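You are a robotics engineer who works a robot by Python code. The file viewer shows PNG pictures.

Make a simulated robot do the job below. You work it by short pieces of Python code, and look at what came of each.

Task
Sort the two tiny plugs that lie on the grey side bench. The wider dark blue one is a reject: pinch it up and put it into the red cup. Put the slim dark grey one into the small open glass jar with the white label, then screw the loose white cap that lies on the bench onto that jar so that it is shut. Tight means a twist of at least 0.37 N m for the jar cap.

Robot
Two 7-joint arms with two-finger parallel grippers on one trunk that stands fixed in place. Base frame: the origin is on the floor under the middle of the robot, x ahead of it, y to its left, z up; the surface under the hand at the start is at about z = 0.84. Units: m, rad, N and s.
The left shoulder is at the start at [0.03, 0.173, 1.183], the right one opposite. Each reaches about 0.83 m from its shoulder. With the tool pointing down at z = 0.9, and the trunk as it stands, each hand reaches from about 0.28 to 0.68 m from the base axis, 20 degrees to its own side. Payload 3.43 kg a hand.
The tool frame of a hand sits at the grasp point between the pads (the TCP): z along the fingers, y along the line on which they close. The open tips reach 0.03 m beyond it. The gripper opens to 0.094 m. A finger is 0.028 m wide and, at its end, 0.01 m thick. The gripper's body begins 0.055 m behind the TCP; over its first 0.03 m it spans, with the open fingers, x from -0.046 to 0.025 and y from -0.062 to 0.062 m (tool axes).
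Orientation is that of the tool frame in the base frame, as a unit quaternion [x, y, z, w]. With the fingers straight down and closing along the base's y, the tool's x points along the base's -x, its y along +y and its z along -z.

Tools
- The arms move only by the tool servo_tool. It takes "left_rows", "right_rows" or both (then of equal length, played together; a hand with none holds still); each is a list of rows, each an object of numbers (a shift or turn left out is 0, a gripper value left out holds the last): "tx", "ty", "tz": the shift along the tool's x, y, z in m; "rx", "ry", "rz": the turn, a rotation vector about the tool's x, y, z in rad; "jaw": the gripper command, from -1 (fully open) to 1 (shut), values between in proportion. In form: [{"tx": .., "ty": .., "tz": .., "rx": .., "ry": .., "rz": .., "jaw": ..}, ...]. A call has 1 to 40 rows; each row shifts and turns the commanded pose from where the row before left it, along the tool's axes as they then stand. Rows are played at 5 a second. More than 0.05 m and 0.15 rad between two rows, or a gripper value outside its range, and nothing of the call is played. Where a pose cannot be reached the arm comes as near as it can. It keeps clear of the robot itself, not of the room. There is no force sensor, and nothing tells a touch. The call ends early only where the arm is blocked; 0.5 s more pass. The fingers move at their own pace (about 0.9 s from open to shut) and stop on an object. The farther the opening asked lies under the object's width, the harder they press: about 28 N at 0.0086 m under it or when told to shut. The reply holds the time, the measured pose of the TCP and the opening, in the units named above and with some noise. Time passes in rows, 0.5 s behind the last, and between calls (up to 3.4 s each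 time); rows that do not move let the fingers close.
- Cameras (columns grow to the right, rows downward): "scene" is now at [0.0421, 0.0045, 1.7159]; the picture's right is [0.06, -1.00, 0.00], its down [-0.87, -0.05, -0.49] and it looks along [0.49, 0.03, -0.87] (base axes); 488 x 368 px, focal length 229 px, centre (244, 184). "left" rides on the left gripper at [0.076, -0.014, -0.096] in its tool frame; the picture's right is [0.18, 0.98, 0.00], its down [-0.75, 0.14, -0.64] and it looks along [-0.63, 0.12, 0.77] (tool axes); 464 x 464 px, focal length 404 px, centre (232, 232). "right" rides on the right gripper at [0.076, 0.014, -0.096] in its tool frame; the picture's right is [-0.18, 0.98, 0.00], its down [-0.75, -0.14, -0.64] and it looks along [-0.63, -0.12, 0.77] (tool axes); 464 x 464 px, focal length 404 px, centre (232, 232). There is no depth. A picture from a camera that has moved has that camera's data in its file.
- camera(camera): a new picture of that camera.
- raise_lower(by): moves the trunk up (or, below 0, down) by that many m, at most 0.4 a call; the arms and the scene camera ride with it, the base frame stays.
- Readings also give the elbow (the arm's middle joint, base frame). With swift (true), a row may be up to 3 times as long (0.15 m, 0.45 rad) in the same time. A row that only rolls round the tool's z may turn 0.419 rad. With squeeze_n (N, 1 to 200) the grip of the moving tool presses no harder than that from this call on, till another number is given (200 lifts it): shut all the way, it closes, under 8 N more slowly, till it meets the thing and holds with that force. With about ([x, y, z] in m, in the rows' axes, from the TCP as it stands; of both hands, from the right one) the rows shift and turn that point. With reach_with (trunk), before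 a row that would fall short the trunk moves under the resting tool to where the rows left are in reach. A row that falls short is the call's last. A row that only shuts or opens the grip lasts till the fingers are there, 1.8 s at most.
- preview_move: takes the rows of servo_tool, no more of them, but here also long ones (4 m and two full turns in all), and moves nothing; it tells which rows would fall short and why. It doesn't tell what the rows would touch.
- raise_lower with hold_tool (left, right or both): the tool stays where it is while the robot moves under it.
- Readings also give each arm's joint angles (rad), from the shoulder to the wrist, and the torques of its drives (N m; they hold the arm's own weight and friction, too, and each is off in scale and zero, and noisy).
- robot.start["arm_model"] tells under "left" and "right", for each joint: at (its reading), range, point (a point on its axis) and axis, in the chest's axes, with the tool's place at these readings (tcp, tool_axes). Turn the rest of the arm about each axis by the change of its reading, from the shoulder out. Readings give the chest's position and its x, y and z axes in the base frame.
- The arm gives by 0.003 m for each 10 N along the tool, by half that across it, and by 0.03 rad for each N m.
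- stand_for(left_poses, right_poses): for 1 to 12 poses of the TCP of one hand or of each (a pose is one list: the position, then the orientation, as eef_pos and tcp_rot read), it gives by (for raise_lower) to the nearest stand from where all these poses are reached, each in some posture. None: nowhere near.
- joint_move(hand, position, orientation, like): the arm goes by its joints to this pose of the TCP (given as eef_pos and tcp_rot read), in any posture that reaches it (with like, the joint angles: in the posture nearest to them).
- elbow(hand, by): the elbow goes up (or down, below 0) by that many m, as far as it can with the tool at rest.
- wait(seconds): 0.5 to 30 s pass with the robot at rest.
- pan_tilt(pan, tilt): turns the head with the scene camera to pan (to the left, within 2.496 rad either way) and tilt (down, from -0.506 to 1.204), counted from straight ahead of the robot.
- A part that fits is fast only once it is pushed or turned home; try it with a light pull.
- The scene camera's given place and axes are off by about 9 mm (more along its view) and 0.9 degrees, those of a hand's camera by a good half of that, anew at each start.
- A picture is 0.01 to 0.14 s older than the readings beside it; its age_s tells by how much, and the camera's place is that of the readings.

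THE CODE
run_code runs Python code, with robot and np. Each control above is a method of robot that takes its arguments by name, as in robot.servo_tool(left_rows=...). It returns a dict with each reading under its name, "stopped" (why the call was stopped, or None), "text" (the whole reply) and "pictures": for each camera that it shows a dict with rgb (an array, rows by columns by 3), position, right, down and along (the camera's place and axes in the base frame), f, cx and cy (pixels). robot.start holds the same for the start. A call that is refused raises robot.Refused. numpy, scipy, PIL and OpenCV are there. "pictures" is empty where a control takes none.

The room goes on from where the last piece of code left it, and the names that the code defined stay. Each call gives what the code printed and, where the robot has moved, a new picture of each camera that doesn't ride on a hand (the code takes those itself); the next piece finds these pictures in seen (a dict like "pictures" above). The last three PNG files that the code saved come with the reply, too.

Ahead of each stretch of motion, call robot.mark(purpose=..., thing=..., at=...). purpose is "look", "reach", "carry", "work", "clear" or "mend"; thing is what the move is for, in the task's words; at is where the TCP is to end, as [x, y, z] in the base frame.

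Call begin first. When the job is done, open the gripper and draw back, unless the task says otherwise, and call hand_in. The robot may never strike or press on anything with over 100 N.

Request:
begin()

```text
The code runs in /workdir/runs/start0.
time: 0.0
left_eef_pos: [0.3266, 0.3416, 1.2396]
left_tcp_rot: [-0.001, 1.0, -0.001, 0.0]
left_finger_gap: 0.0942
left_joint angles: [0.25, -0.094, 0.021, 1.852, -0.351, 1.316, -0.15]
left_joint torques: [-2.46, -6.49, 2.55, -5.32, -0.03, 0.06, 0.0]
left_elbow: [0.032, 0.2857, 1.4896]
right_eef_pos: [0.4286, 0.0188, 1.2208]
right_tcp_rot: [0.0, 1.0, 0.0, 0.0]
right_finger_gap: 0.0937
right_joint angles: [-0.567, 0.534, 0.024, 1.487, -0.311, 1.332, 0.695]
right_joint torques: [-3.47, -11.43, 1.84, -6.52, 0.03, 0.0, -0.09]
right_elbow: [0.1917, -0.1626, 1.4633]
trunk travel left (down, up): [-0.3, 0.11]
chest position: [-0.0004, -0.0006, 1.1831]
chest axes: [[1.0, -0.0002, 0.0], [0.0002, 1.0, 0.0], [0.0, 0.0, 1.0]]
head pan, tilt: [0.061, 1.058]
at 0 s; pictures: scene
```

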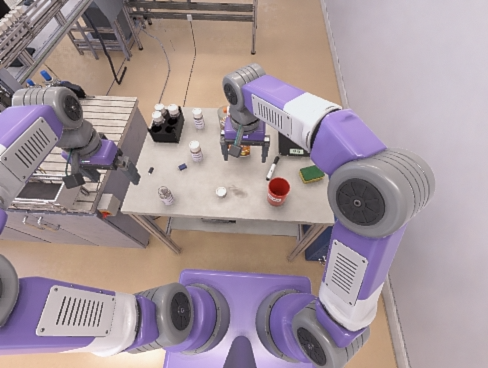

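```python
from PIL import Image
import json
print(robot.start.keys())
print(json.dumps(robot.start['arm_model'], default=lambda o: np.array(o).tolist()))
def pic(c):
    r = robot.camera(camera=c)
    return r['pictures'][c]
def save(p, name, box=None, s=1):
    im = Image.fromarray(np.asarray(p['rgb']).astype(np.uint8))
    if box: im = im.crop(box)
    im = im.resize((int(im.width*s), int(im.height*s)), Image.LANCZOS)
    im.save(name)
S0=pic('scene'); L0=pic('left'); R0=pic('right')
for p in (S0,L0,R0): print({k:v for k,v in p.items() if k!='rgb'})
save(S0,'s.png',(110,90,350,240),5)
save(L0,'l.png',None,2)
save(R0,'r.png',None,2)
```

```text
dict_keys(['stopped', 'text', 'time', 'left_eef_pos', 'left_tcp_rot', 'left_finger_gap', 'left_joint angles', 'left_joint torques', 'left_elbow', 'right_eef_pos', 'right_tcp_rot', 'right_finger_gap', 'right_joint angles', 'right_joint torques', 'right_elbow', 'trunk travel left (down, up)', 'chest position', 'chest axes', 'head pan, tilt', 'pictures', 'arm_model'])
{"left": {"at": [0.24888, -0.09338, 0.02025, 1.85232, -0.35046, 1.31598, -0.15097], "range": [[-2.25147, 2.25147], [-1.46608, 2.05949], [-2.56563, 2.56563], [0.03491, 2.56563], [-2.86234, 2.86234], [-2.00713, 2.00713], [-3.00197, 3.00197]], "point": [[0.03, 0.1192, -0.1485], [0.03, 0.1734, 0.0], [0.0213, 0.2044, 0.0912], [0.0353, 0.2852, 0.3044], [0.1328, 0.3124, 0.3127], [0.3265, 0.3418, 0.2617], [0.3265, 0.3418, 0.1917]], "axis": [[0.0, 0.3429, 0.9394], [-0.2463, 0.9104, -0.3323], [0.0904, -0.3198, -0.9432], [-0.2266, 0.9156, -0.3322], [-0.9567, -0.1454, 0.2521], [-0.1502, 0.9887, 0.0], [0.0, 0.0, 1.0]], "slides": [false, false, false, false, false, false, false], "tcp": [0.3265, 0.3418, 0.0567], "tool_axes": [[-1.0, 0.0002, 0.0], [0.0002, 1.0, 0.0], [0.0, 0.0, -1.0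]]}, "right": {"at": [-0.56653, 0.53425, 0.02443, 1.48789, -0.31032, 1.33134, 0.69499], "range": [[-2.25147, 2.25147], [-1.46608, 2.05949], [-2.56563, 2.56563], [0.03491, 2.56563], [-2.86234, 2.86234], [-2.00713, 2.00713], [-3.00197, 3.00197]], "point": [[0.03, -0.1192, -0.1485], [0.03, -0.1734, 0.0], [0.0716, -0.1772, 0.0873], [0.1938, -0.1635, 0.2798], [0.278, -0.1075, 0.29], [0.4289, 0.0185, 0.2421], [0.4289, 0.0185, 0.1721]], "axis": [[0.0, 0.3429, -0.9394], [-0.5367, 0.7926, 0.2893], [0.4296, -0.0384, 0.9022], [-0.5543, 0.7775, 0.297], [0.746, 0.6223, -0.237], [-0.6405, 0.768, 0.0005], [-0.0001, 0.0005, -1.0]], "slides": [false, false, false, false, false, false, false], "tcp": [0.4289, 0.0186, 0.0371], "tool_axes": [[-1.0, -0.0001, 0.0001], [-0.0001, 1.0, 0.0005], [-0.0001, 0.0005, -1.0]]}}
{'position': array([0.0421, 0.0045, 1.7159]), 'right': array([ 0.0612, -0.9981,  0.    ]), 'down': array([-0.8692, -0.0533, -0.4915]), 'along': array([ 0.4906,  0.0301, -0.8709]), 'f': 228.9, 'cx': 244.0, 'cy': 184.0, 'age_s': 0.041}
{'position': array([0.251 , 0.3261, 1.3367]), 'right': array([-1.845e-01,  9.829e-01,  8.000e-04]), 'down': array([0.7542, 0.1411, 0.6413]), 'along': array([ 0.6302,  0.1189, -0.7673]), 'f': 404.0, 'cx': 232.0, 'cy': 232.0, 'age_s': 0.043}
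{'position': array([0.3519, 0.0329, 1.3159]), 'right': array([ 0.1833,  0.9831, -0.0012]), 'down': array([ 0.7539, -0.1398,  0.642 ]), 'along': array([ 0.631 , -0.1186, -0.7666]), 'f': 404.0, 'cx': 232.0, 'cy': 232.0, 'age_s': 0.025}
at 0 s; pictures: s.png, l.png, r.png
```

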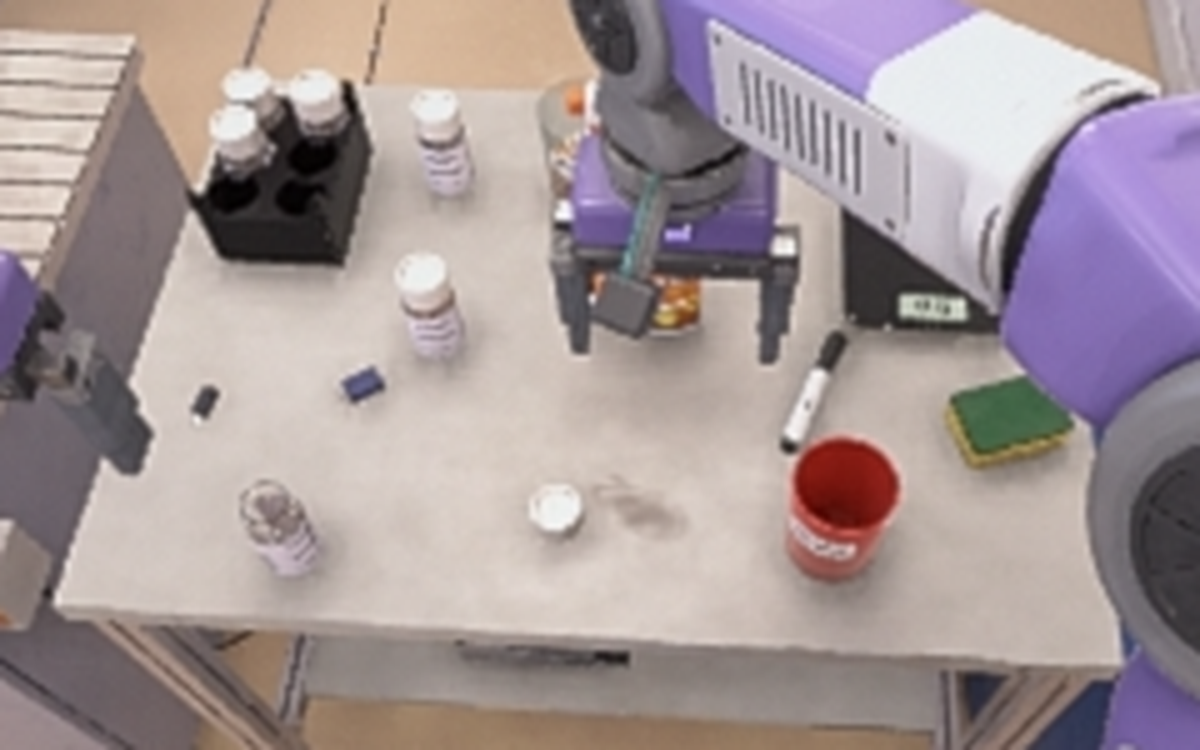

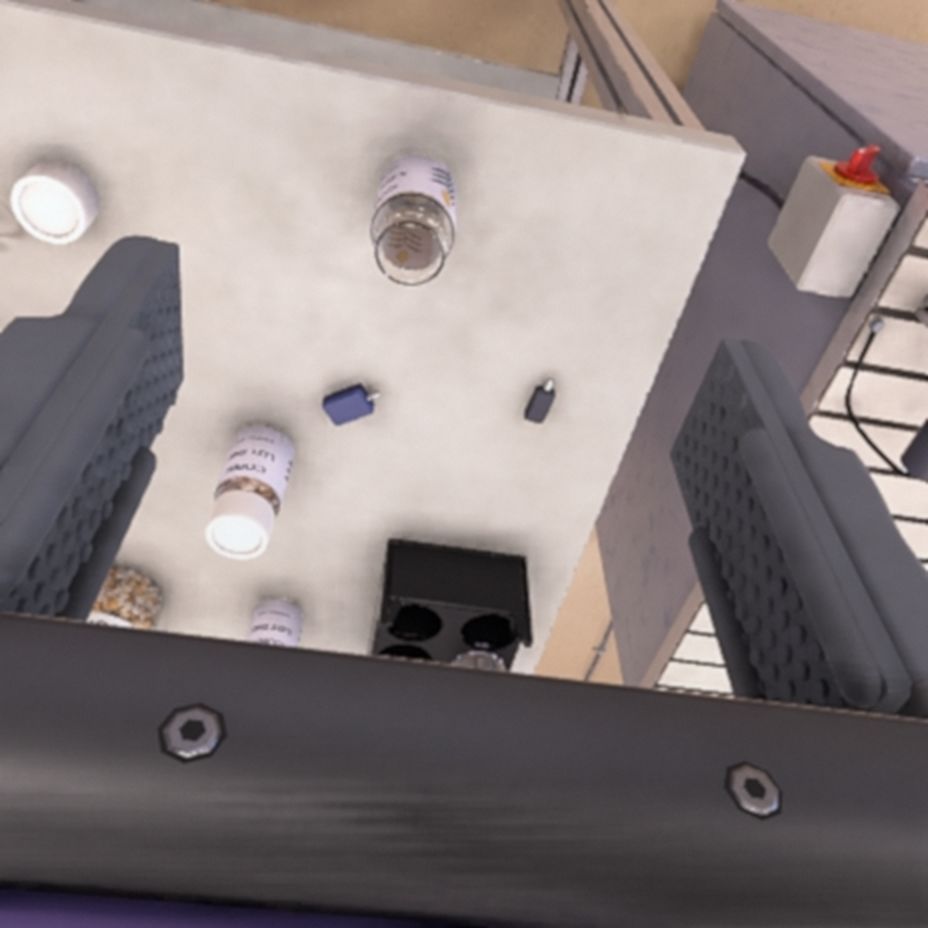

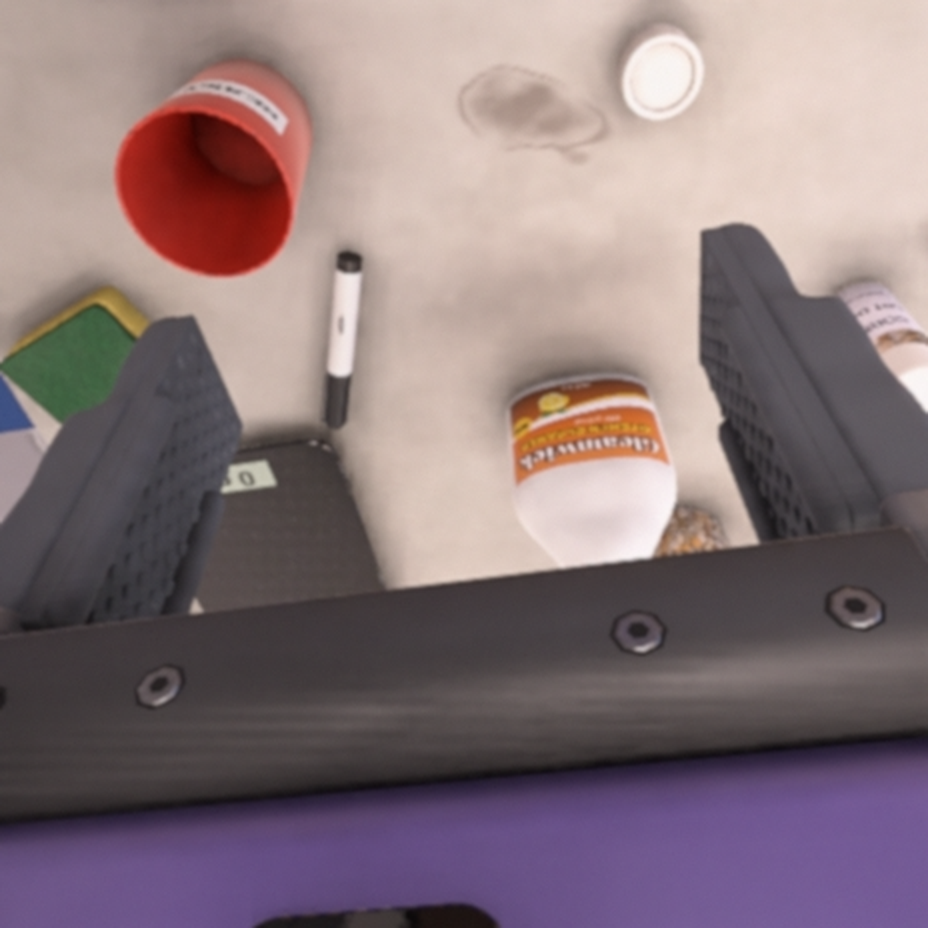

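```python
from PIL import ImageDraw
def zoom(p,name,box,s,step=10):
    im = Image.fromarray(np.asarray(p['rgb']).astype(np.uint8)).crop(box)
    im = im.resize((int(im.width*s), int(im.height*s)), Image.BICUBIC)
    d=ImageDraw.Draw(im)
    for x in range((box[0]//step+1)*step, box[2], step):
        X=(x-box[0])*s; d.line([(X,0),(X,8)],fill=(255,0,0)); d.text((X+2,8),str(x),fill=(255,0,0))
    for y in range((box[1]//step+1)*step, box[3], step):
        Y=(y-box[1])*s; d.line([(0,Y),(8,Y)],fill=(255,0,0)); d.text((10,Y-4),str(y),fill=(255,0,0))
    im.save(name)
def avg(c,n=5):
    ps=[pic(c) for _ in range(n)]
    p=dict(ps[0]); p['rgb']=np.mean([np.asarray(q['rgb'],float) for q in ps],0)
    for k in ('position','right','down','along'): p[k]=np.mean([q[k] for q in ps],0)
    return p
S0=avg('scene'); L0=avg('left'); R0=avg('right')
zoom(S0,'s.png',(120,130,300,230),7)
zoom(L0,'l.png',(140,60,300,230),6)
zoom(R0,'r.png',(40,0,380,160),4)
```

```text
at 0 s; pictures: s.png, l.png, r.png
```

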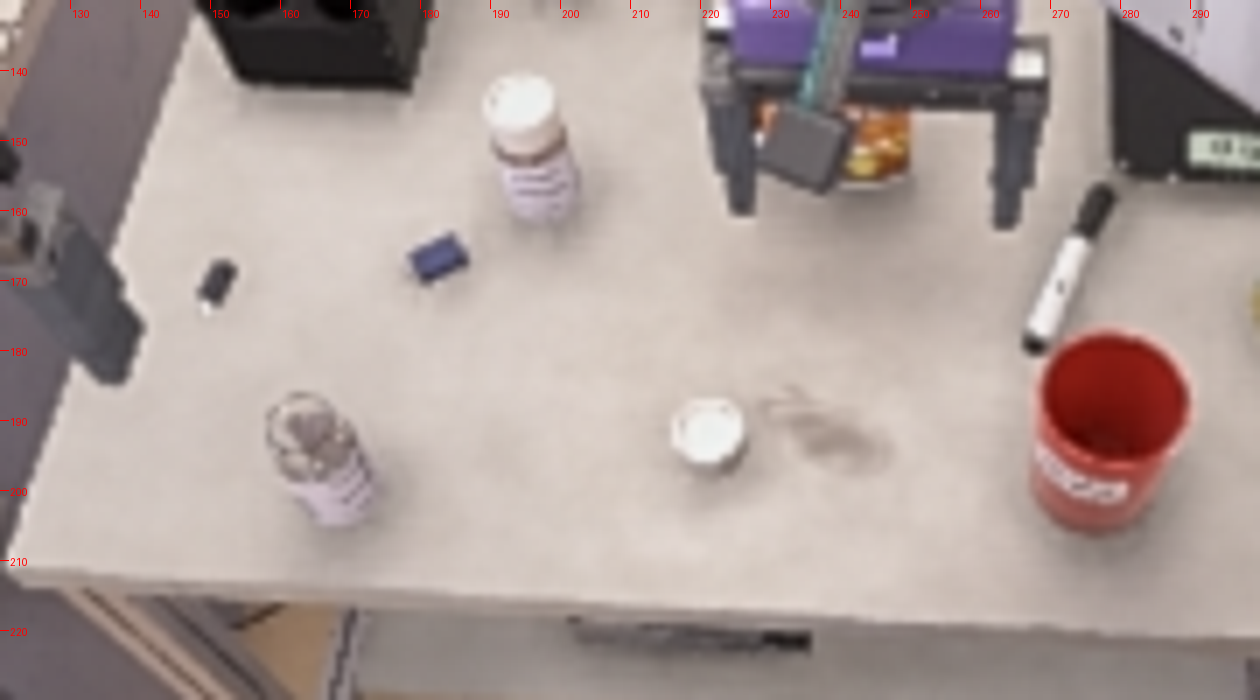

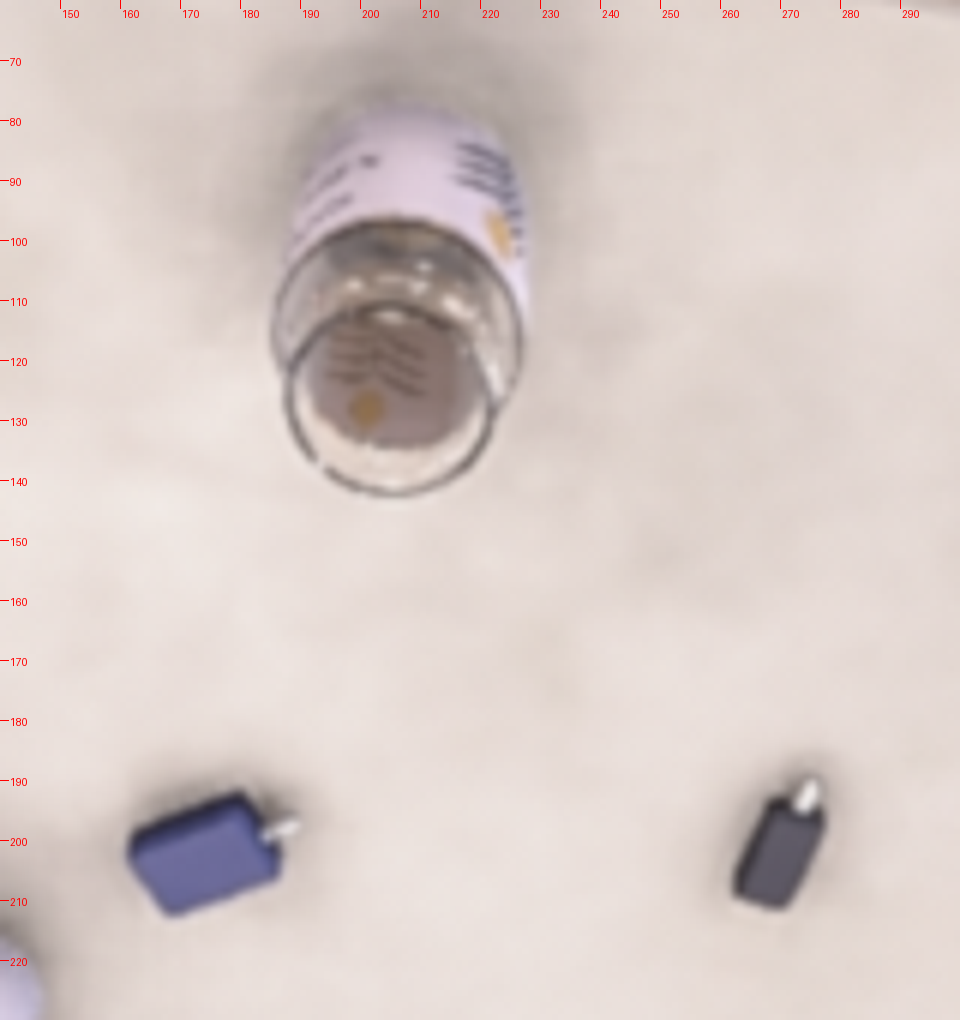

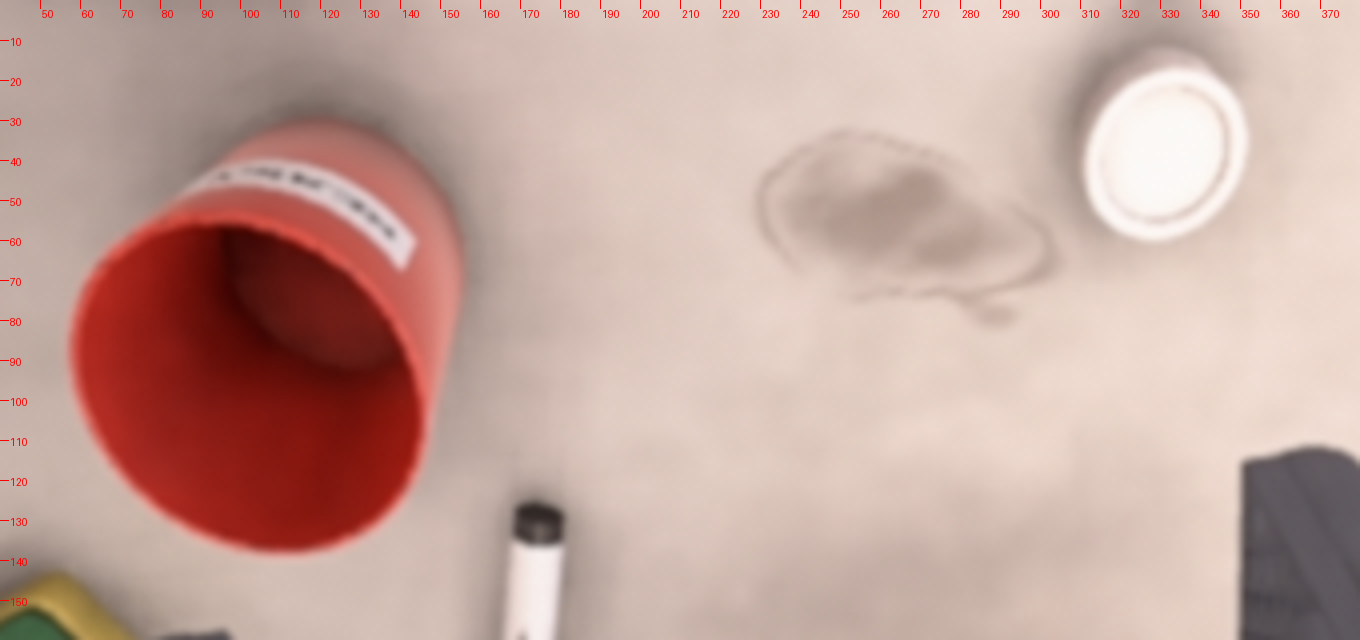

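```python
def ray(p,u,v):
    d=p['along']+p['right']*(u-p['cx'])/p['f']+p['down']*(v-p['cy'])/p['f']
    return np.array(p['position'],float), d/np.linalg.norm(d)
def onz(p,u,v,z):
    o,d=ray(p,u,v); return o+d*(z-o[2])/d[2]
def tri(*obs):
    A=np.zeros((3,3)); b=np.zeros(3)
    for p,u,v in obs:
        o,d=ray(p,u,v); M=np.eye(3)-np.outer(d,d); A+=M; b+=M@o
    X=np.linalg.solve(A,b)
    res=[float(np.linalg.norm(np.cross(X-ray(p,u,v)[0],ray(p,u,v)[1]))) for p,u,v in obs]
    return X.round(4), np.round(res,4)
def proj(p,X):
    d=np.asarray(X)-p['position']; z=d@p['along']
    return np.array([p['cx']+p['f']*(d@p['right'])/z, p['cy']+p['f']*(d@p['down'])/z])
np.set_printoptions(precision=4,suppress=True)
print('blue',tri((S0,182.7,166.5),(L0,174,203.5)))
print('grey',tri((S0,151.2,170),(L0,270,202.5)))
print('jar mouth',tri((S0,162.7,191),(L0,205,126.5)))
print('cap',tri((S0,221.3,191.5),(L0,24,103.5),(R0,331.5,38.3)))
print('cap LR',tri((L0,24,103.5),(R0,331.5,38.3)))
print('cup',tri((S0,279.3,187),(R0,102.5,96.5)))
print('marker',tri((S0,268,179),(R0,174.5,130)))
print('corner',tri((S0,121,211.3),(L0,372.5,77)))
for z in (0.84,0.85):
  print(z,'blue',onz(L0,174,203.5,z),onz(S0,182.7,166.5,z),'grey',onz(L0,270,202.5,z),onz(S0,151.2,170,z))
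  print([onz(L0,u,v,z) for u,v in [(161.5,202),(180.5,194.5),(187,205.5),(168.5,212.7)]])
  print([onz(L0,u,v,z) for u,v in [(263.5,209.5),(270.8,211.8),(277.5,197),(270,194.5),(275.5,190)]])
zoom(L0,'l.png',(0,60,160,300),4)
```

```text
blue (array([0.5869, 0.3077, 0.8805]), array([0.0024, 0.0024]))
grey (array([0.554 , 0.4355, 0.8906]), array([0.0022, 0.0022]))
jar mouth (array([0.4262, 0.3329, 0.9577]), array([0.005, 0.005]))
cap (array([0.4822, 0.119 , 0.8675]), array([0.0082, 0.0029, 0.0066]))
cap LR (array([0.4869, 0.1142, 0.8608]), array([0.0017, 0.0017]))
cup (array([ 0.4649, -0.1045,  0.9615]), array([0.0029, 0.0029]))
marker (array([ 0.5401, -0.0677,  0.8895]), array([0.0026, 0.0026]))
corner (array([0.3794, 0.5262, 0.8454]), array([0.0064, 0.0064]))
0.84 blue [0.6199 0.3064 0.84  ] [0.6104 0.3214 0.84  ] grey [0.5913 0.4488 0.84  ] [0.5827 0.4608 0.84  ]
[array([0.6205, 0.2876, 0.84  ]), array([0.6016, 0.3144, 0.84  ]), array([0.62  , 0.3262, 0.84  ]), array([0.6388, 0.2998, 0.84  ])]
[array([0.606 , 0.4422, 0.84  ]), array([0.6082, 0.4543, 0.84  ]), array([0.5795, 0.4573, 0.84  ]), array([0.5771, 0.4452, 0.84  ]), array([0.5678, 0.4512, 0.84  ])]
0.85 blue [0.6124 0.3068 0.85  ] [0.6039 0.3178 0.85  ] grey [0.5845 0.4463 0.85  ] [0.5765 0.4556 0.85  ]
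[array([0.6131, 0.2884, 0.85  ]), array([0.5946, 0.3146, 0.85  ]), array([0.6125, 0.3262, 0.85  ]), array([0.631 , 0.3003, 0.85  ])]
[array([0.5988, 0.4399, 0.85  ]), array([0.601 , 0.4517, 0.85  ]), array([0.5728, 0.4547, 0.85  ]), array([0.5706, 0.4428, 0.85  ]), array([0.5615, 0.4487, 0.85  ])]
at 0 s; pictures: l.png
```

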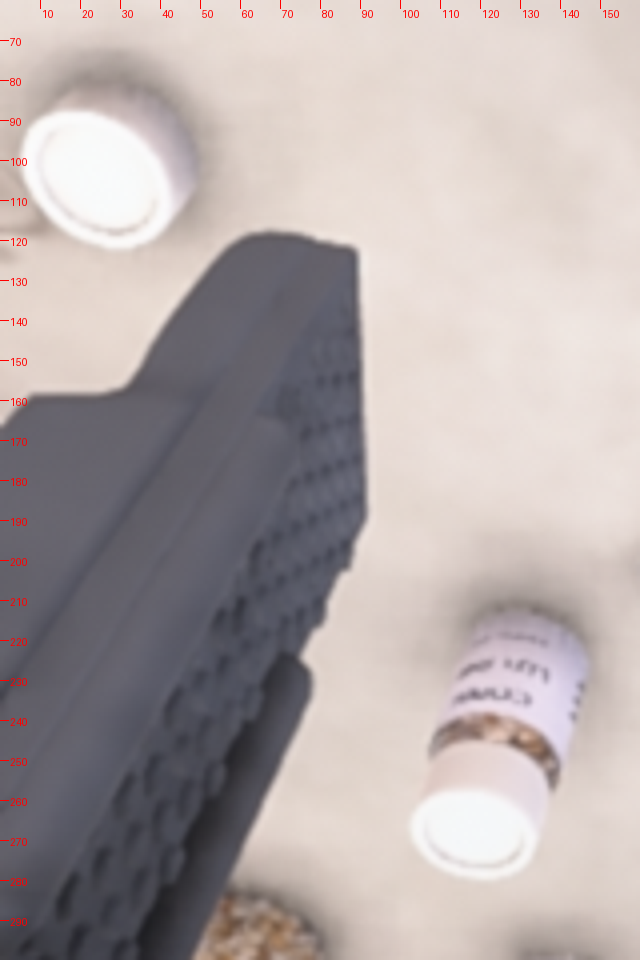

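```python
from scipy.spatial.transform import Rotation as Rot, Slerp
from scipy.optimize import least_squares
AM=robot.start['arm_model']
def fk(hand,q,chest=np.array([0,0,1.183]),full=False):
    m=AM[hand]; R=np.eye(3); t=np.zeros(3); pts=[]
    for i in range(7):
        a=np.array(m['axis'][i]); a=a/np.linalg.norm(a); p=np.array(m['point'][i])
        pts.append(R@p+t+chest)
        Ri=Rot.from_rotvec(a*(q[i]-m['at'][i])).as_matrix()
        t=t+R@(p-Ri@p); R=R@Ri
    P=R@np.array(m['tcp'])+t+chest; A=R@np.array(m['tool_axes']).T
    return (P,A,np.array(pts)) if full else (P,A)
def ik(hand,P,A,q0,chest=np.array([0,0,1.183]),w=0.003):
    rg=np.array(AM[hand]['range'])
    def f(q):
        p,a=fk(hand,q,chest)
        return np.r_[p-P,0.3*Rot.from_matrix(a@A.T).as_rotvec(),w*(q-q0)]
    s=least_squares(f,np.clip(q0,rg[:,0]+.03,rg[:,1]-.03),bounds=(rg[:,0]+.02,rg[:,1]-.02))
    return s.x,np.linalg.norm(s.fun[:6])
def ori(yaw,lean=0):
    # tool down, closing along y at yaw 0; lean>0: fingers point away from the camera side
    return (Rot.from_euler('z',yaw,degrees=True)*Rot.from_euler('y',-lean,degrees=True)).as_matrix()@np.diag([-1.,1,-1])
print(ori(0,20))
for z in (0.91,0.92,0.93,0.94,0.95):
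    print(z,'mouth',onz(L0,205,126.5,z),np.linalg.norm(onz(L0,187.2,125.5,z)-onz(L0,222.8,127.5,z)),'S',onz(S0,162.7,191,z),'closed jar top',onz(L0,118.5,268.5,z),onz(S0,194.3,144.5,z),np.linalg.norm(onz(L0,103,267,z)-onz(L0,134.5,270,z)))
print('jar base',onz(L0,208,77,0.84),onz(L0,208,94,0.84),onz(S0,168,205.5,.84))
print('closed base',onz(L0,133,211,0.84),onz(L0,131,224,0.84))
print('cap',[onz(R0,u,v,0.861) for u,v in [(311,41),(352,35),(329,60),(335,16.5)]])
for z in (0.93,0.94,0.95,0.96): print('cup',z,[onz(R0,u,v,z) for u,v in [(57.5,87),(147,104),(110,138.5),(94,54.5)]])
print('cup base',onz(R0,120,29,.84),onz(R0,128,92,.843))
print('table edge',onz(L0,372.5,77,.84),onz(L0,20,8,.84))
print('rack',onz(L0,195,270,.84),onz(L0,263,279,.84))
print('bottle',onz(R0,290,187,.84),onz(R0,255,205,.84),onz(R0,328,200,.84))
```

```text
[[-0.9397  0.      0.342 ]
 [ 0.      1.      0.    ]
 [-0.342   0.     -0.9397]]
0.91 mouth [0.4544 0.3336 0.91  ] 0.040192541831023165 S [0.4444 0.3529 0.91  ] closed jar top [0.7021 0.2392 0.91  ] [0.6852 0.267  0.91  ] 0.04618024169423149
0.92 mouth [0.4496 0.3334 0.92  ] 0.039250602720851555 S [0.4394 0.3486 0.92  ] closed jar top [0.6915 0.2412 0.92  ] [0.6772 0.2637 0.92  ] 0.0450979768314653
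0.93 mouth [0.4449 0.3332 0.93  ] 0.03830866361067994 S [0.4344 0.3442 0.93  ] closed jar top [0.681  0.2433 0.93  ] [0.6693 0.2605 0.93  ] 0.04401571196869918
0.94 mouth [0.4401 0.333  0.94  ] 0.037366724500508264 S [0.4295 0.3399 0.94  ] closed jar top [0.6704 0.2453 0.94  ] [0.6613 0.2572 0.94  ] 0.042933447105933026
0.95 mouth [0.4353 0.3329 0.95  ] 0.03642478539033672 S [0.4245 0.3356 0.95  ] closed jar top [0.6598 0.2474 0.95  ] [0.6533 0.2539 0.95  ] 0.04185118224316687
jar base [0.4234 0.3292 0.84  ] [0.4441 0.3323 0.84  ] [0.4133 0.345  0.84  ]
closed base [0.6456 0.2459 0.84  ] [0.6721 0.2436 0.84  ]
cap [array([0.4838, 0.0923, 0.861 ]), array([0.4858, 0.1347, 0.861 ]), array([0.5067, 0.1103, 0.861 ]), array([0.4649, 0.1176, 0.861 ])]
cup 0.93 [array([ 0.4608, -0.158 ,  0.93  ]), array([ 0.4926, -0.079 ,  0.93  ]), array([ 0.5211, -0.1287,  0.93  ]), array([ 0.4392, -0.1118,  0.93  ])]
cup 0.94 [array([ 0.458 , -0.1531,  0.94  ]), array([ 0.489 , -0.0761,  0.94  ]), array([ 0.5167, -0.1245,  0.94  ]), array([ 0.4369, -0.108 ,  0.94  ])]
cup 0.95 [array([ 0.4552, -0.1481,  0.95  ]), array([ 0.4853, -0.0732,  0.95  ]), array([ 0.5124, -0.1203,  0.95  ]), array([ 0.4347, -0.1043,  0.95  ])]
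cup 0.96 [array([ 0.4523, -0.1432,  0.96  ]), array([ 0.4817, -0.0703,  0.96  ]), array([ 0.508 , -0.1161,  0.96  ]), array([ 0.4324, -0.1005,  0.96  ])]
cup base [ 0.4399 -0.1074  0.84  ] [ 0.5062 -0.1217  0.843 ]
table edge [0.3867 0.5254 0.84  ] [0.3876 0.116  0.84  ]
rack [0.7554 0.3557 0.84  ] [0.7557 0.4772 0.84  ]
bottle [0.6774 0.0545 0.84  ] [0.6993 0.0016 0.84  ] [0.7097 0.1063 0.84  ]
at 0 s; pictures: none, as the robot has not moved
```

```python
qL0=np.array(robot.start['left_joint angles']); qR0=np.array(robot.start['right_joint angles'])
def side(az,tilt,up=True):
    A=ori(az,90-tilt)
    return A@np.diag([-1.,-1,1]) if up else A
def quat(A): return Rot.from_matrix(A).as_quat()
def pose(P,A): return [float(x) for x in list(P)+list(quat(A))]
J=np.array([0.445,0.333,0.928])
for cz in (1.183,1.10):
  ch=np.array([0,0,cz]); print('chest',cz)
  for nm,P,A in [('blue',[.612,.307,.874],ori(-55,12)),('blue0',[.612,.307,.874],ori(-55,0)),('cup',[.474,-.113,.97],ori(-55,12)),('grey15',[.585,.447,.874],ori(-6,15)),('grey35',[.57,.447,.874],ori(-6,35)),('jar-20',[.445,.333,.965],ori(-6,-20)),('cap',[.486,.114,.875],ori(0,0)),('capjar',[.445,.333,.945],ori(0,0))]:
    q,e=ik('left',np.array(P),A,qL0,ch); print(nm,q.round(2),round(e,4),fk('left',q,ch,True)[2][3].round(2))
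  rng=np.random.default_rng(0)
  for az in (35,50,65):
    for up in (True,False):
      A=side(az,8,up); P=np.array([.445,.333,.886])-0.01*A[:,2]; sols=[]
      for k in range(12):
        q,e=ik('right',P,A,qR0+rng.normal(0,1.0,7)*(k>0),ch,w=1e-3)
        if e<0.002: sols.append(q)
      sols.sort(key=lambda q:np.abs(q-qR0).sum())
      for q in sols[:2]: print(az,up,q.round(2),fk('right',q,ch,True)[2][3].round(2))
```

```text
chest 1.183
blue [ 0.43  1.24  0.24  0.87 -0.45  0.91 -1.1 ] 0.0002 [0.32 0.32 1.21]
blue0 [ 0.31  1.32  0.11  0.71 -0.51  1.07 -1.  ] 0.0003 [0.34 0.28 1.2 ]
cup [-0.41  1.03  0.14  1.57 -0.61  0.61  0.01] 0.0001 [0.3  0.11 1.35]
grey15 [ 0.59  1.14  0.11  0.94 -0.35  0.7  -0.48] 0.0001 [0.29 0.37 1.22]
grey35 [ 0.87  1.03  0.38  1.34 -0.48  0.19 -0.55] 0.0001 [0.23 0.42 1.24]
jar-20 [ 0.27  0.82 -0.05  1.47 -0.47  1.15 -0.09] 0.0 [0.28 0.31 1.34]
cap [-0.18  1.04 -0.18  1.66 -0.41  0.51  0.44] 0.0001 [0.32 0.18 1.32]
capjar [ 0.31  0.67 -0.09  1.78 -0.48  0.62  0.02] 0.0 [0.25 0.32 1.37]
35 True [-0.83  1.73  0.01  1.36 -2.84  1.2  -0.33] [0.24 0.07 1.18]
35 True [-0.63  1.76  0.24  1.36  0.12 -1.25  2.59] [0.28 0.04 1.16]
35 False [-0.85  1.73 -0.01  1.36  0.31 -1.19 -0.31] [0.24 0.08 1.18]
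35 False [-1.    1.75 -0.18  1.36  0.43 -1.14 -0.15] [0.2  0.1  1.19]
50 True [-1.28  1.89 -0.66  1.42 -2.84  1.07  0.49] [0.14 0.13 1.16]
50 True [-1.28  1.89 -0.66  1.42 -2.84  1.07  0.49] [0.14 0.13 1.16]
50 False [-0.79  1.69 -0.11  1.42 -0.05 -1.15 -0.12] [0.25 0.06 1.19]
50 False [-0.83  1.7  -0.15  1.42 -0.02 -1.15 -0.08] [0.25 0.07 1.19]
65 True [-0.56  1.67 -0.    1.37  2.59  1.03 -0.1 ] [0.3  0.01 1.18]
65 True [-0.61  1.67 -0.06  1.37  2.62  1.06 -0.05] [0.29 0.02 1.18]
65 False [-0.55  1.67  0.01  1.37 -0.56 -1.03 -0.11] [0.3  0.01 1.18]
65 False [-0.47  1.67  0.1   1.37 -0.61 -0.98 -0.19] [ 0.31 -0.01  1.17]
chest 1.1
blue [ 0.4   1.06  0.25  0.96 -0.42  1.   -1.07] 0.0001 [0.31 0.32 1.18]
blue0 [ 0.27  1.14  0.13  0.82 -0.51  1.16 -0.98] 0.0002 [0.33 0.28 1.17]
cup [-0.41  0.89  0.22  1.54 -0.55  0.79 -0.03] 0.0 [0.28 0.13 1.31]
grey15 [ 0.55  0.96  0.11  1.03 -0.33  0.8  -0.46] 0.0001 [0.27 0.36 1.2 ]
grey35 [ 0.83  0.83  0.38  1.44 -0.37  0.28 -0.56] 0.0001 [0.21 0.41 1.22]
jar-20 [ 0.23  0.67 -0.03  1.45 -0.44  1.32 -0.12] 0.0 [0.25 0.3  1.3 ]
cap [-0.18  0.84 -0.1   1.71 -0.45  0.68  0.48] 0.0001 [0.29 0.2  1.29]
capjar [ 0.28  0.5  -0.04  1.77 -0.44  0.81 -0.01] 0.0 [0.21 0.31 1.33]
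35 True [-0.78  1.5   0.12  1.57 -2.84  1.2  -0.45] [0.26 0.05 1.17]
35 True [-0.78  1.5   0.12  1.57  0.3  -1.2   2.69] [0.26 0.05 1.17]
35 False [-0.96  1.5  -0.08  1.57  0.4  -1.14 -0.25] [0.22 0.08 1.18]
35 False [-1.04  1.51 -0.17  1.57  0.44 -1.1  -0.17] [0.2  0.09 1.18]
50 True [-0.18  1.65  0.66  1.62 -0.27 -0.99  2.16] [ 0.34 -0.08  1.08]
50 True [ 0.03  1.86  0.93  1.62 -0.33 -0.89  1.79] [ 0.33 -0.12  1.  ]
50 False [-0.83  1.45 -0.09  1.62 -0.03 -1.1  -0.14] [0.25 0.05 1.18]
50 False [-0.92  1.47 -0.19  1.62  0.01 -1.1  -0.03] [0.23 0.07 1.19]
65 True [-0.6   1.43  0.03  1.58  2.63  0.99 -0.12] [ 0.3  -0.    1.17]
65 True [-0.59  1.43  0.03  1.58  2.63  0.99 -0.12] [ 0.3  -0.01  1.17]
65 False [-0.65  1.43 -0.04  1.58 -0.49 -1.02 -0.05] [0.29 0.01 1.18]
65 False [-0.54  1.43  0.09  1.58 -0.53 -0.96 -0.17] [ 0.31 -0.02  1.17]
at 0 s; pictures: none, as the robot has not moved
```

```python
from scipy.interpolate import CubicSpline, PchipInterpolator
last=robot.start
def meas(h,r=None):
    r=r or last
    return np.array(r[h+'_eef_pos'],float), Rot.from_quat(r[h+'_tcp_rot']).as_matrix()
CMD={h:meas(h) for h in ('left','right')}
def jaw(g): return float(np.clip(1-2*g/0.094,-1,1))
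def rows_from(start,poses,jaws=None):
    P,A=start; out=[]
    for i,(p,a) in enumerate(poses):
        t=A.T@(p-P); r=Rot.from_matrix(A.T@a).as_rotvec()
        d=dict(zip(('tx','ty','tz','rx','ry','rz'),map(float,np.r_[t,r])))
        if jaws is not None and jaws[i] is not None: d['jaw']=float(jaws[i])
        out.append(d); P,A=p,a
    return out
def ease(n,k=0.3):
    t=(np.arange(n)+0.5)/n; v=np.minimum(1,np.minimum(t,1-t)/k); v=np.sin(v*np.pi/2)+0.03
    return np.cumsum(v)/v.sum()
def path(start,wps,n=None,vl=0.04,va=0.125):
    W=[start]+[(np.array(p,float),a) for p,a in wps]
    seg=[max(np.linalg.norm(W[i+1][0]-W[i][0])/vl,np.linalg.norm(Rot.from_matrix(W[i][1].T@W[i+1][1]).as_rotvec())/va,1e-3) for i in range(len(W)-1)]
    s=np.r_[0,np.cumsum(seg)]
    if n is None: n=max(2,int(np.ceil(s[-1]*1.3)))
    sp=PchipInterpolator(s,np.array([w[0] for w in W])); sl=Slerp(s,Rot.from_matrix([w[1] for w in W]))
    u=np.clip(ease(n)*s[-1],0,s[-1])
    return [(sp(x),sl(x).as_matrix()) for x in u]
def mx(rows): return max(np.linalg.norm([r['tx'],r['ty'],r['tz']]) for r in rows),max(np.linalg.norm([r['rx'],r['ry'],r['rz']]) for r in rows)
def report(r):
    print('t',r['time'],'stopped',r['stopped'],'chest',r['chest position'])
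    for h in ('left','right'):
        P,A=meas(h,r); print(h,P,'err mm',((P-CMD[h][0])*1000).round(1),'rot err',Rot.from_matrix(A@CMD[h][1].T).as_rotvec().round(3),'gap',r[h+'_finger_gap'],'\n   q',r[h+'_joint angles'],'tau',r[h+'_joint torques'],'elbow',r[h+'_elbow'])
def build(L=None,R=None,Lj=None,Rj=None):
    kw={}
    if L: kw['left_rows']=rows_from(CMD['left'],L,Lj)
    if R: kw['right_rows']=rows_from(CMD['right'],R,Rj)
    return kw
def go(L=None,R=None,Lj=None,Rj=None,quiet=False,**k):
    global last
    r=robot.servo_tool(**build(L,R,Lj,Rj),**k); last=r
    if L: CMD['left']=L[-1]
    if R: CMD['right']=R[-1]
    if r['stopped']: print(r['text'])
    if not quiet: report(r)
    return r
def pre(L=None,R=None):
    print(robot.preview_move(**build(L,R))['text'])
AZ=55
Ah=side(AZ,8,True); Ph=np.array([.445,.333,.886])-0.011*Ah[:,2]
hdir=np.array([np.cos(np.radians(AZ)),np.sin(np.radians(AZ)),0])
qh,e=ik('right',Ph,Ah,np.array([0,1.86,.93,1.4,-.33,-.9,1.8])); print(qh.round(2),e,fk('right',qh,full=True)[2][[3,5]])
for back,dx,dz in [(0.08,0,0.015),(0.15,0.02,0.04),(0.22,0.04,0.07),(0.25,0.06,0.10)]:
    P=Ph-back*hdir+[dx,-dx*0.7,dz]
    qw,e=ik('right',P,Ah,qh); print(P,qw.round(2),round(e,4),fk('right',qw,full=True)[2][[3,5]].round(3).tolist())
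    for t in np.linspace(0,1,7):
        p,a,pts=fk('right',qR0+(qw-qR0)*t,full=True)
        if back==0.22: print('   ',p.round(3),a[:,2].round(2),a[:,0].round(2),pts[3].round(2))
```

```text
[ 0.08  2.    0.84  1.42 -0.63 -0.72  1.99] 3.9620396588434324e-05 [[ 0.3145 -0.1158  1.0382]
 [ 0.3223  0.1578  0.9161]]
[0.3929 0.2585 0.9025] [ 0.26  1.89  0.72  1.8  -0.61 -0.89  1.89] 0.0 [[0.324, -0.181, 1.046], [0.276, 0.092, 0.931]]
[0.3727 0.1872 0.9275] [ 0.43  1.74  0.65  2.08 -0.64 -0.95  1.87] 0.0 [[0.324, -0.249, 1.068], [0.256, 0.021, 0.956]]
[0.3526 0.1159 0.9575] [ 0.6   1.57  0.6   2.33 -0.69 -0.96  1.87] 0.0 [[0.308, -0.318, 1.1], [0.236, -0.05, 0.986]]
    [0.429 0.018 1.22 ] [ 0.  0. -1.] [-1.  0. -0.] [ 0.19 -0.16  1.46]
    [0.459 0.03  1.092] [ 0.01  0.1  -0.99] [-0.98  0.18  0.01] [ 0.25 -0.17  1.42]
    [0.449 0.045 0.98 ] [ 0.    0.28 -0.96] [-0.93  0.37  0.1 ] [ 0.29 -0.18  1.37]
    [0.413 0.07  0.905] [ 0.01  0.51 -0.86] [-0.8   0.53  0.3 ] [ 0.33 -0.21  1.31]
    [0.371 0.102 0.879] [ 0.09  0.74 -0.67] [-0.56  0.59  0.58] [ 0.34 -0.25  1.24]
    [0.348 0.125 0.903] [ 0.28  0.87 -0.41] [-0.24  0.47  0.85] [ 0.33 -0.29  1.17]
    [0.353 0.116 0.958] [ 0.57  0.81 -0.14] [0.08 0.11 0.99] [ 0.31 -0.32  1.1 ]
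[0.3554 0.0773 0.9875] [ 0.7   1.43  0.64  2.44 -0.68 -0.9   1.89] 0.0001 [[0.291, -0.36, 1.134], [0.239, -0.089, 1.016]]
at 0 s; pictures: none, as the robot has not moved
```

```python
Pw=np.array([0.350,0.116,0.96])
Rp=path(CMD['right'],[(Pw,Ah)])
Ab=ori(-55,12); Pb=np.array([.612,.307,.846])
Pb_pre=Pb-Ab[:,2]*0.115
Lp=path(CMD['left'],[(Pb_pre,Ab)],n=len(Rp))
print(len(Rp),Pb_pre,mx(build(Lp,Rp)['right_rows']))
pre(Lp,Rp)
q=qR0.copy()
for i,(p,a) in enumerate(Rp):
    q,e=ik('right',p,a,q)
    if i%3==0 or i==len(Rp)-1: print(i,q.round(2),round(e,4),fk('right',q,full=True)[2][[3,5]].round(2).tolist())
```

```text
26 [0.5983 0.3266 0.9585] (np.float64(0.014098699495765601), np.float64(0.11844455246405476))
every row is in reach
0 [-0.56  0.53  0.02  1.49 -0.3   1.33  0.7 ] 0.0 [[0.19, -0.16, 1.46], [0.43, 0.02, 1.42]]
3 [-0.52  0.52  0.03  1.56 -0.19  1.23  0.77] 0.0 [[0.2, -0.17, 1.46], [0.43, 0.0, 1.4]]
6 [-0.42  0.51  0.04  1.7   0.01  1.03  0.83] 0.0 [[0.2, -0.19, 1.46], [0.43, -0.03, 1.36]]
9 [-0.28  0.51  0.1   1.89  0.29  0.77  0.8 ] 0.0 [[0.21, -0.21, 1.45], [0.42, -0.06, 1.3]]
12 [-0.02  0.58  0.3   2.08  0.67  0.49  0.6 ] 0.0 [[0.23, -0.25, 1.42], [0.39, -0.08, 1.23]]
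15 [0.53 0.93 0.86 2.24 0.91 0.02 0.32] 0.0001 [[0.28, -0.34, 1.31], [0.35, -0.09, 1.16]]
18 [ 0.87  1.54  1.09  2.35  0.55 -0.44  0.43] 0.0 [[0.26, -0.38, 1.1], [0.31, -0.09, 1.08]]
21 [ 1.1   1.98  1.    2.37  0.22 -0.59  0.48] 0.0 [[0.19, -0.35, 0.96], [0.26, -0.07, 1.02]]
24 [ 1.13  2.04  0.86  2.35 -0.19 -0.6   0.86] 0.0 [[0.17, -0.34, 0.94], [0.24, -0.05, 0.99]]
25 [ 1.13  2.04  0.85  2.34 -0.24 -0.61  0.9 ] 0.0 [[0.17, -0.34, 0.94], [0.23, -0.05, 0.99]]
at 0 s; pictures: scene
```

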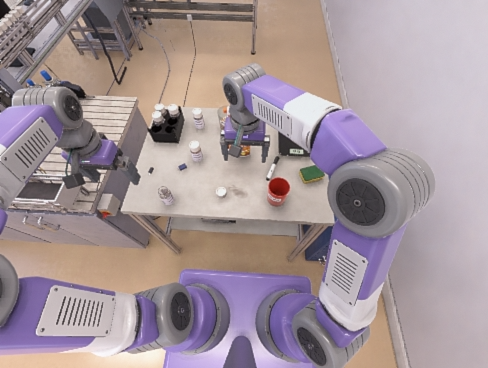

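```python
robot.mark(purpose='reach',thing='wider dark blue plug',at=[0.61,0.31,0.874])
n=len(Rp)
go(Lp,Rp,Lj=list(np.linspace(-1,jaw(0.048),n)),Rj=list(np.linspace(-1,jaw(0.08),n)))
L1=avg('left'); R1=avg('right'); r1=last
save(L1,'l.png',None,2); save(R1,'r.png',None,2)
```

```text
t 5.8 stopped None chest [-0.0004, -0.0005, 1.1827]
left [0.5985 0.3256 0.9588] err mm [ 0.2 -1.   0.3] rot err [0.003 0.    0.003] gap 0.0482 
   q [0.405, 1.012, 0.173, 1.023, -0.34, 0.965, -1.129] tau [-6.57, -17.45, 2.88, -4.29, 0.14, -0.16, 0.07] elbow [0.3009, 0.326, 1.2802]
right [0.3512 0.116  0.9584] err mm [ 1.2  0.  -1.6] rot err [-0.001  0.001  0.004] gap 0.0801 
   q [1.152, 2.061, 0.853, 2.342, -0.192, -0.597, 0.841] tau [-2.35, -3.7, 4.84, 5.9, -0.41, 0.85, -0.11] elbow [0.1649, -0.3397, 0.9397]
at 6 s; pictures: scene, l.png, r.png
```

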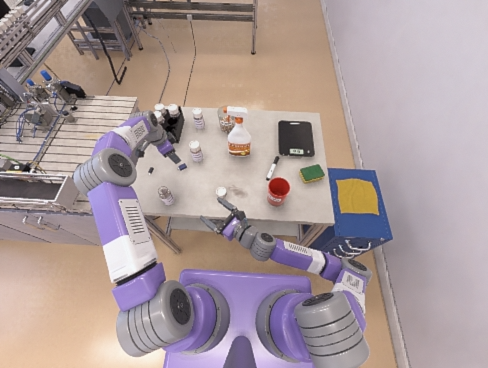

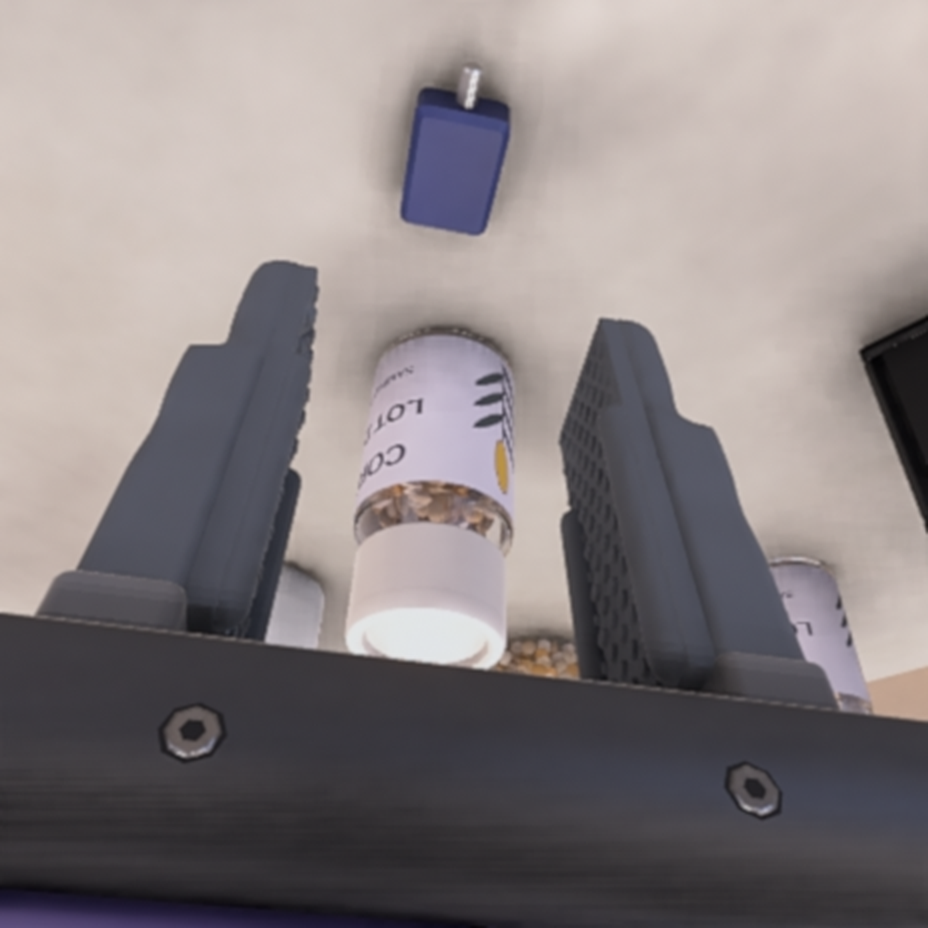

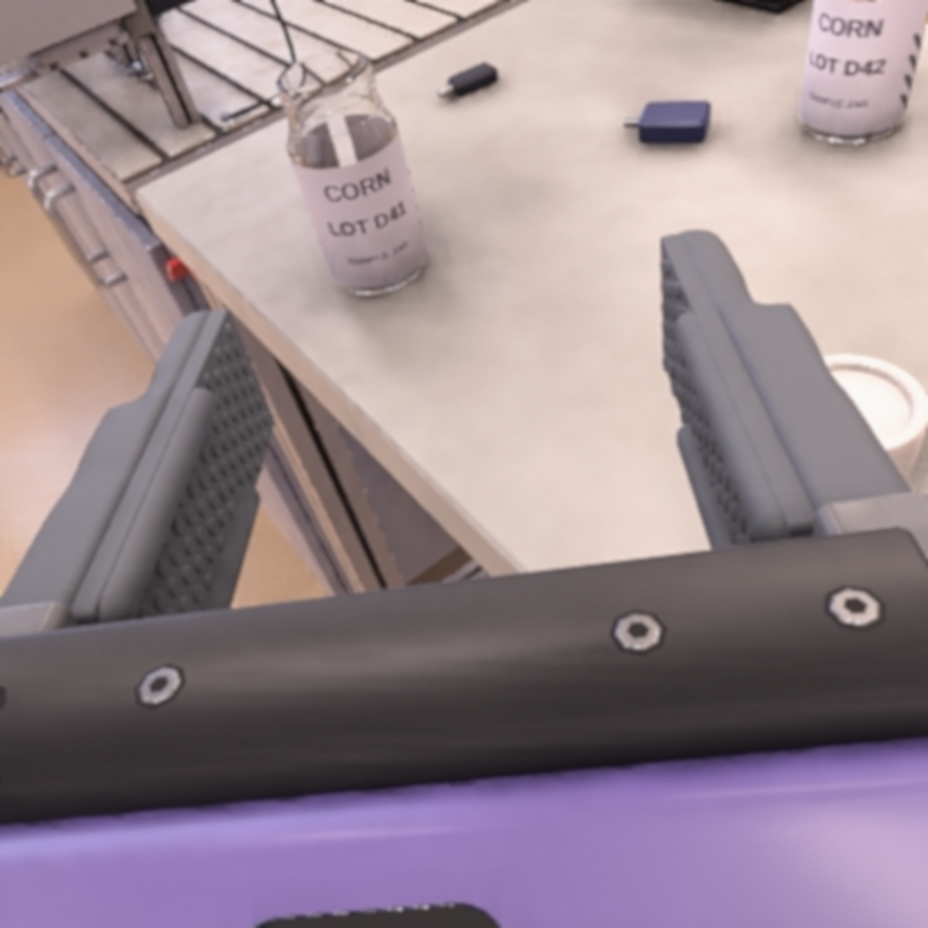

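```python
S1=avg('scene')
zoom(L1,'l.png',(120,20,340,240),5)
zoom(R1,'r.png',(120,10,380,160),5)
zoom(L0,'l0.png',(40,90,400,260),3.6)
for p in (L1,R1): print({k:v for k,v in p.items() if k!='rgb'})
```

```text
{'position': array([0.533 , 0.3951, 1.0378]), 'right': array([ 0.6995,  0.7137, -0.0356]), 'down': array([ 0.4638, -0.4156,  0.7824]), 'along': array([ 0.5437, -0.5637, -0.6218]), 'f': 404.0, 'cx': 232.0, 'cy': 232.0, 'age_s': 0.016}
{'position': array([0.3131, 0.0385, 1.0482]), 'right': array([ 0.7914, -0.5829, -0.1843]), 'down': array([-0.5409, -0.5271, -0.6554]), 'along': array([ 0.2849,  0.6184, -0.7325]), 'f': 404.0, 'cx': 232.0, 'cy': 232.0, 'age_s': 0.032}
at 6 s; pictures: l.png, r.png, l0.png
```

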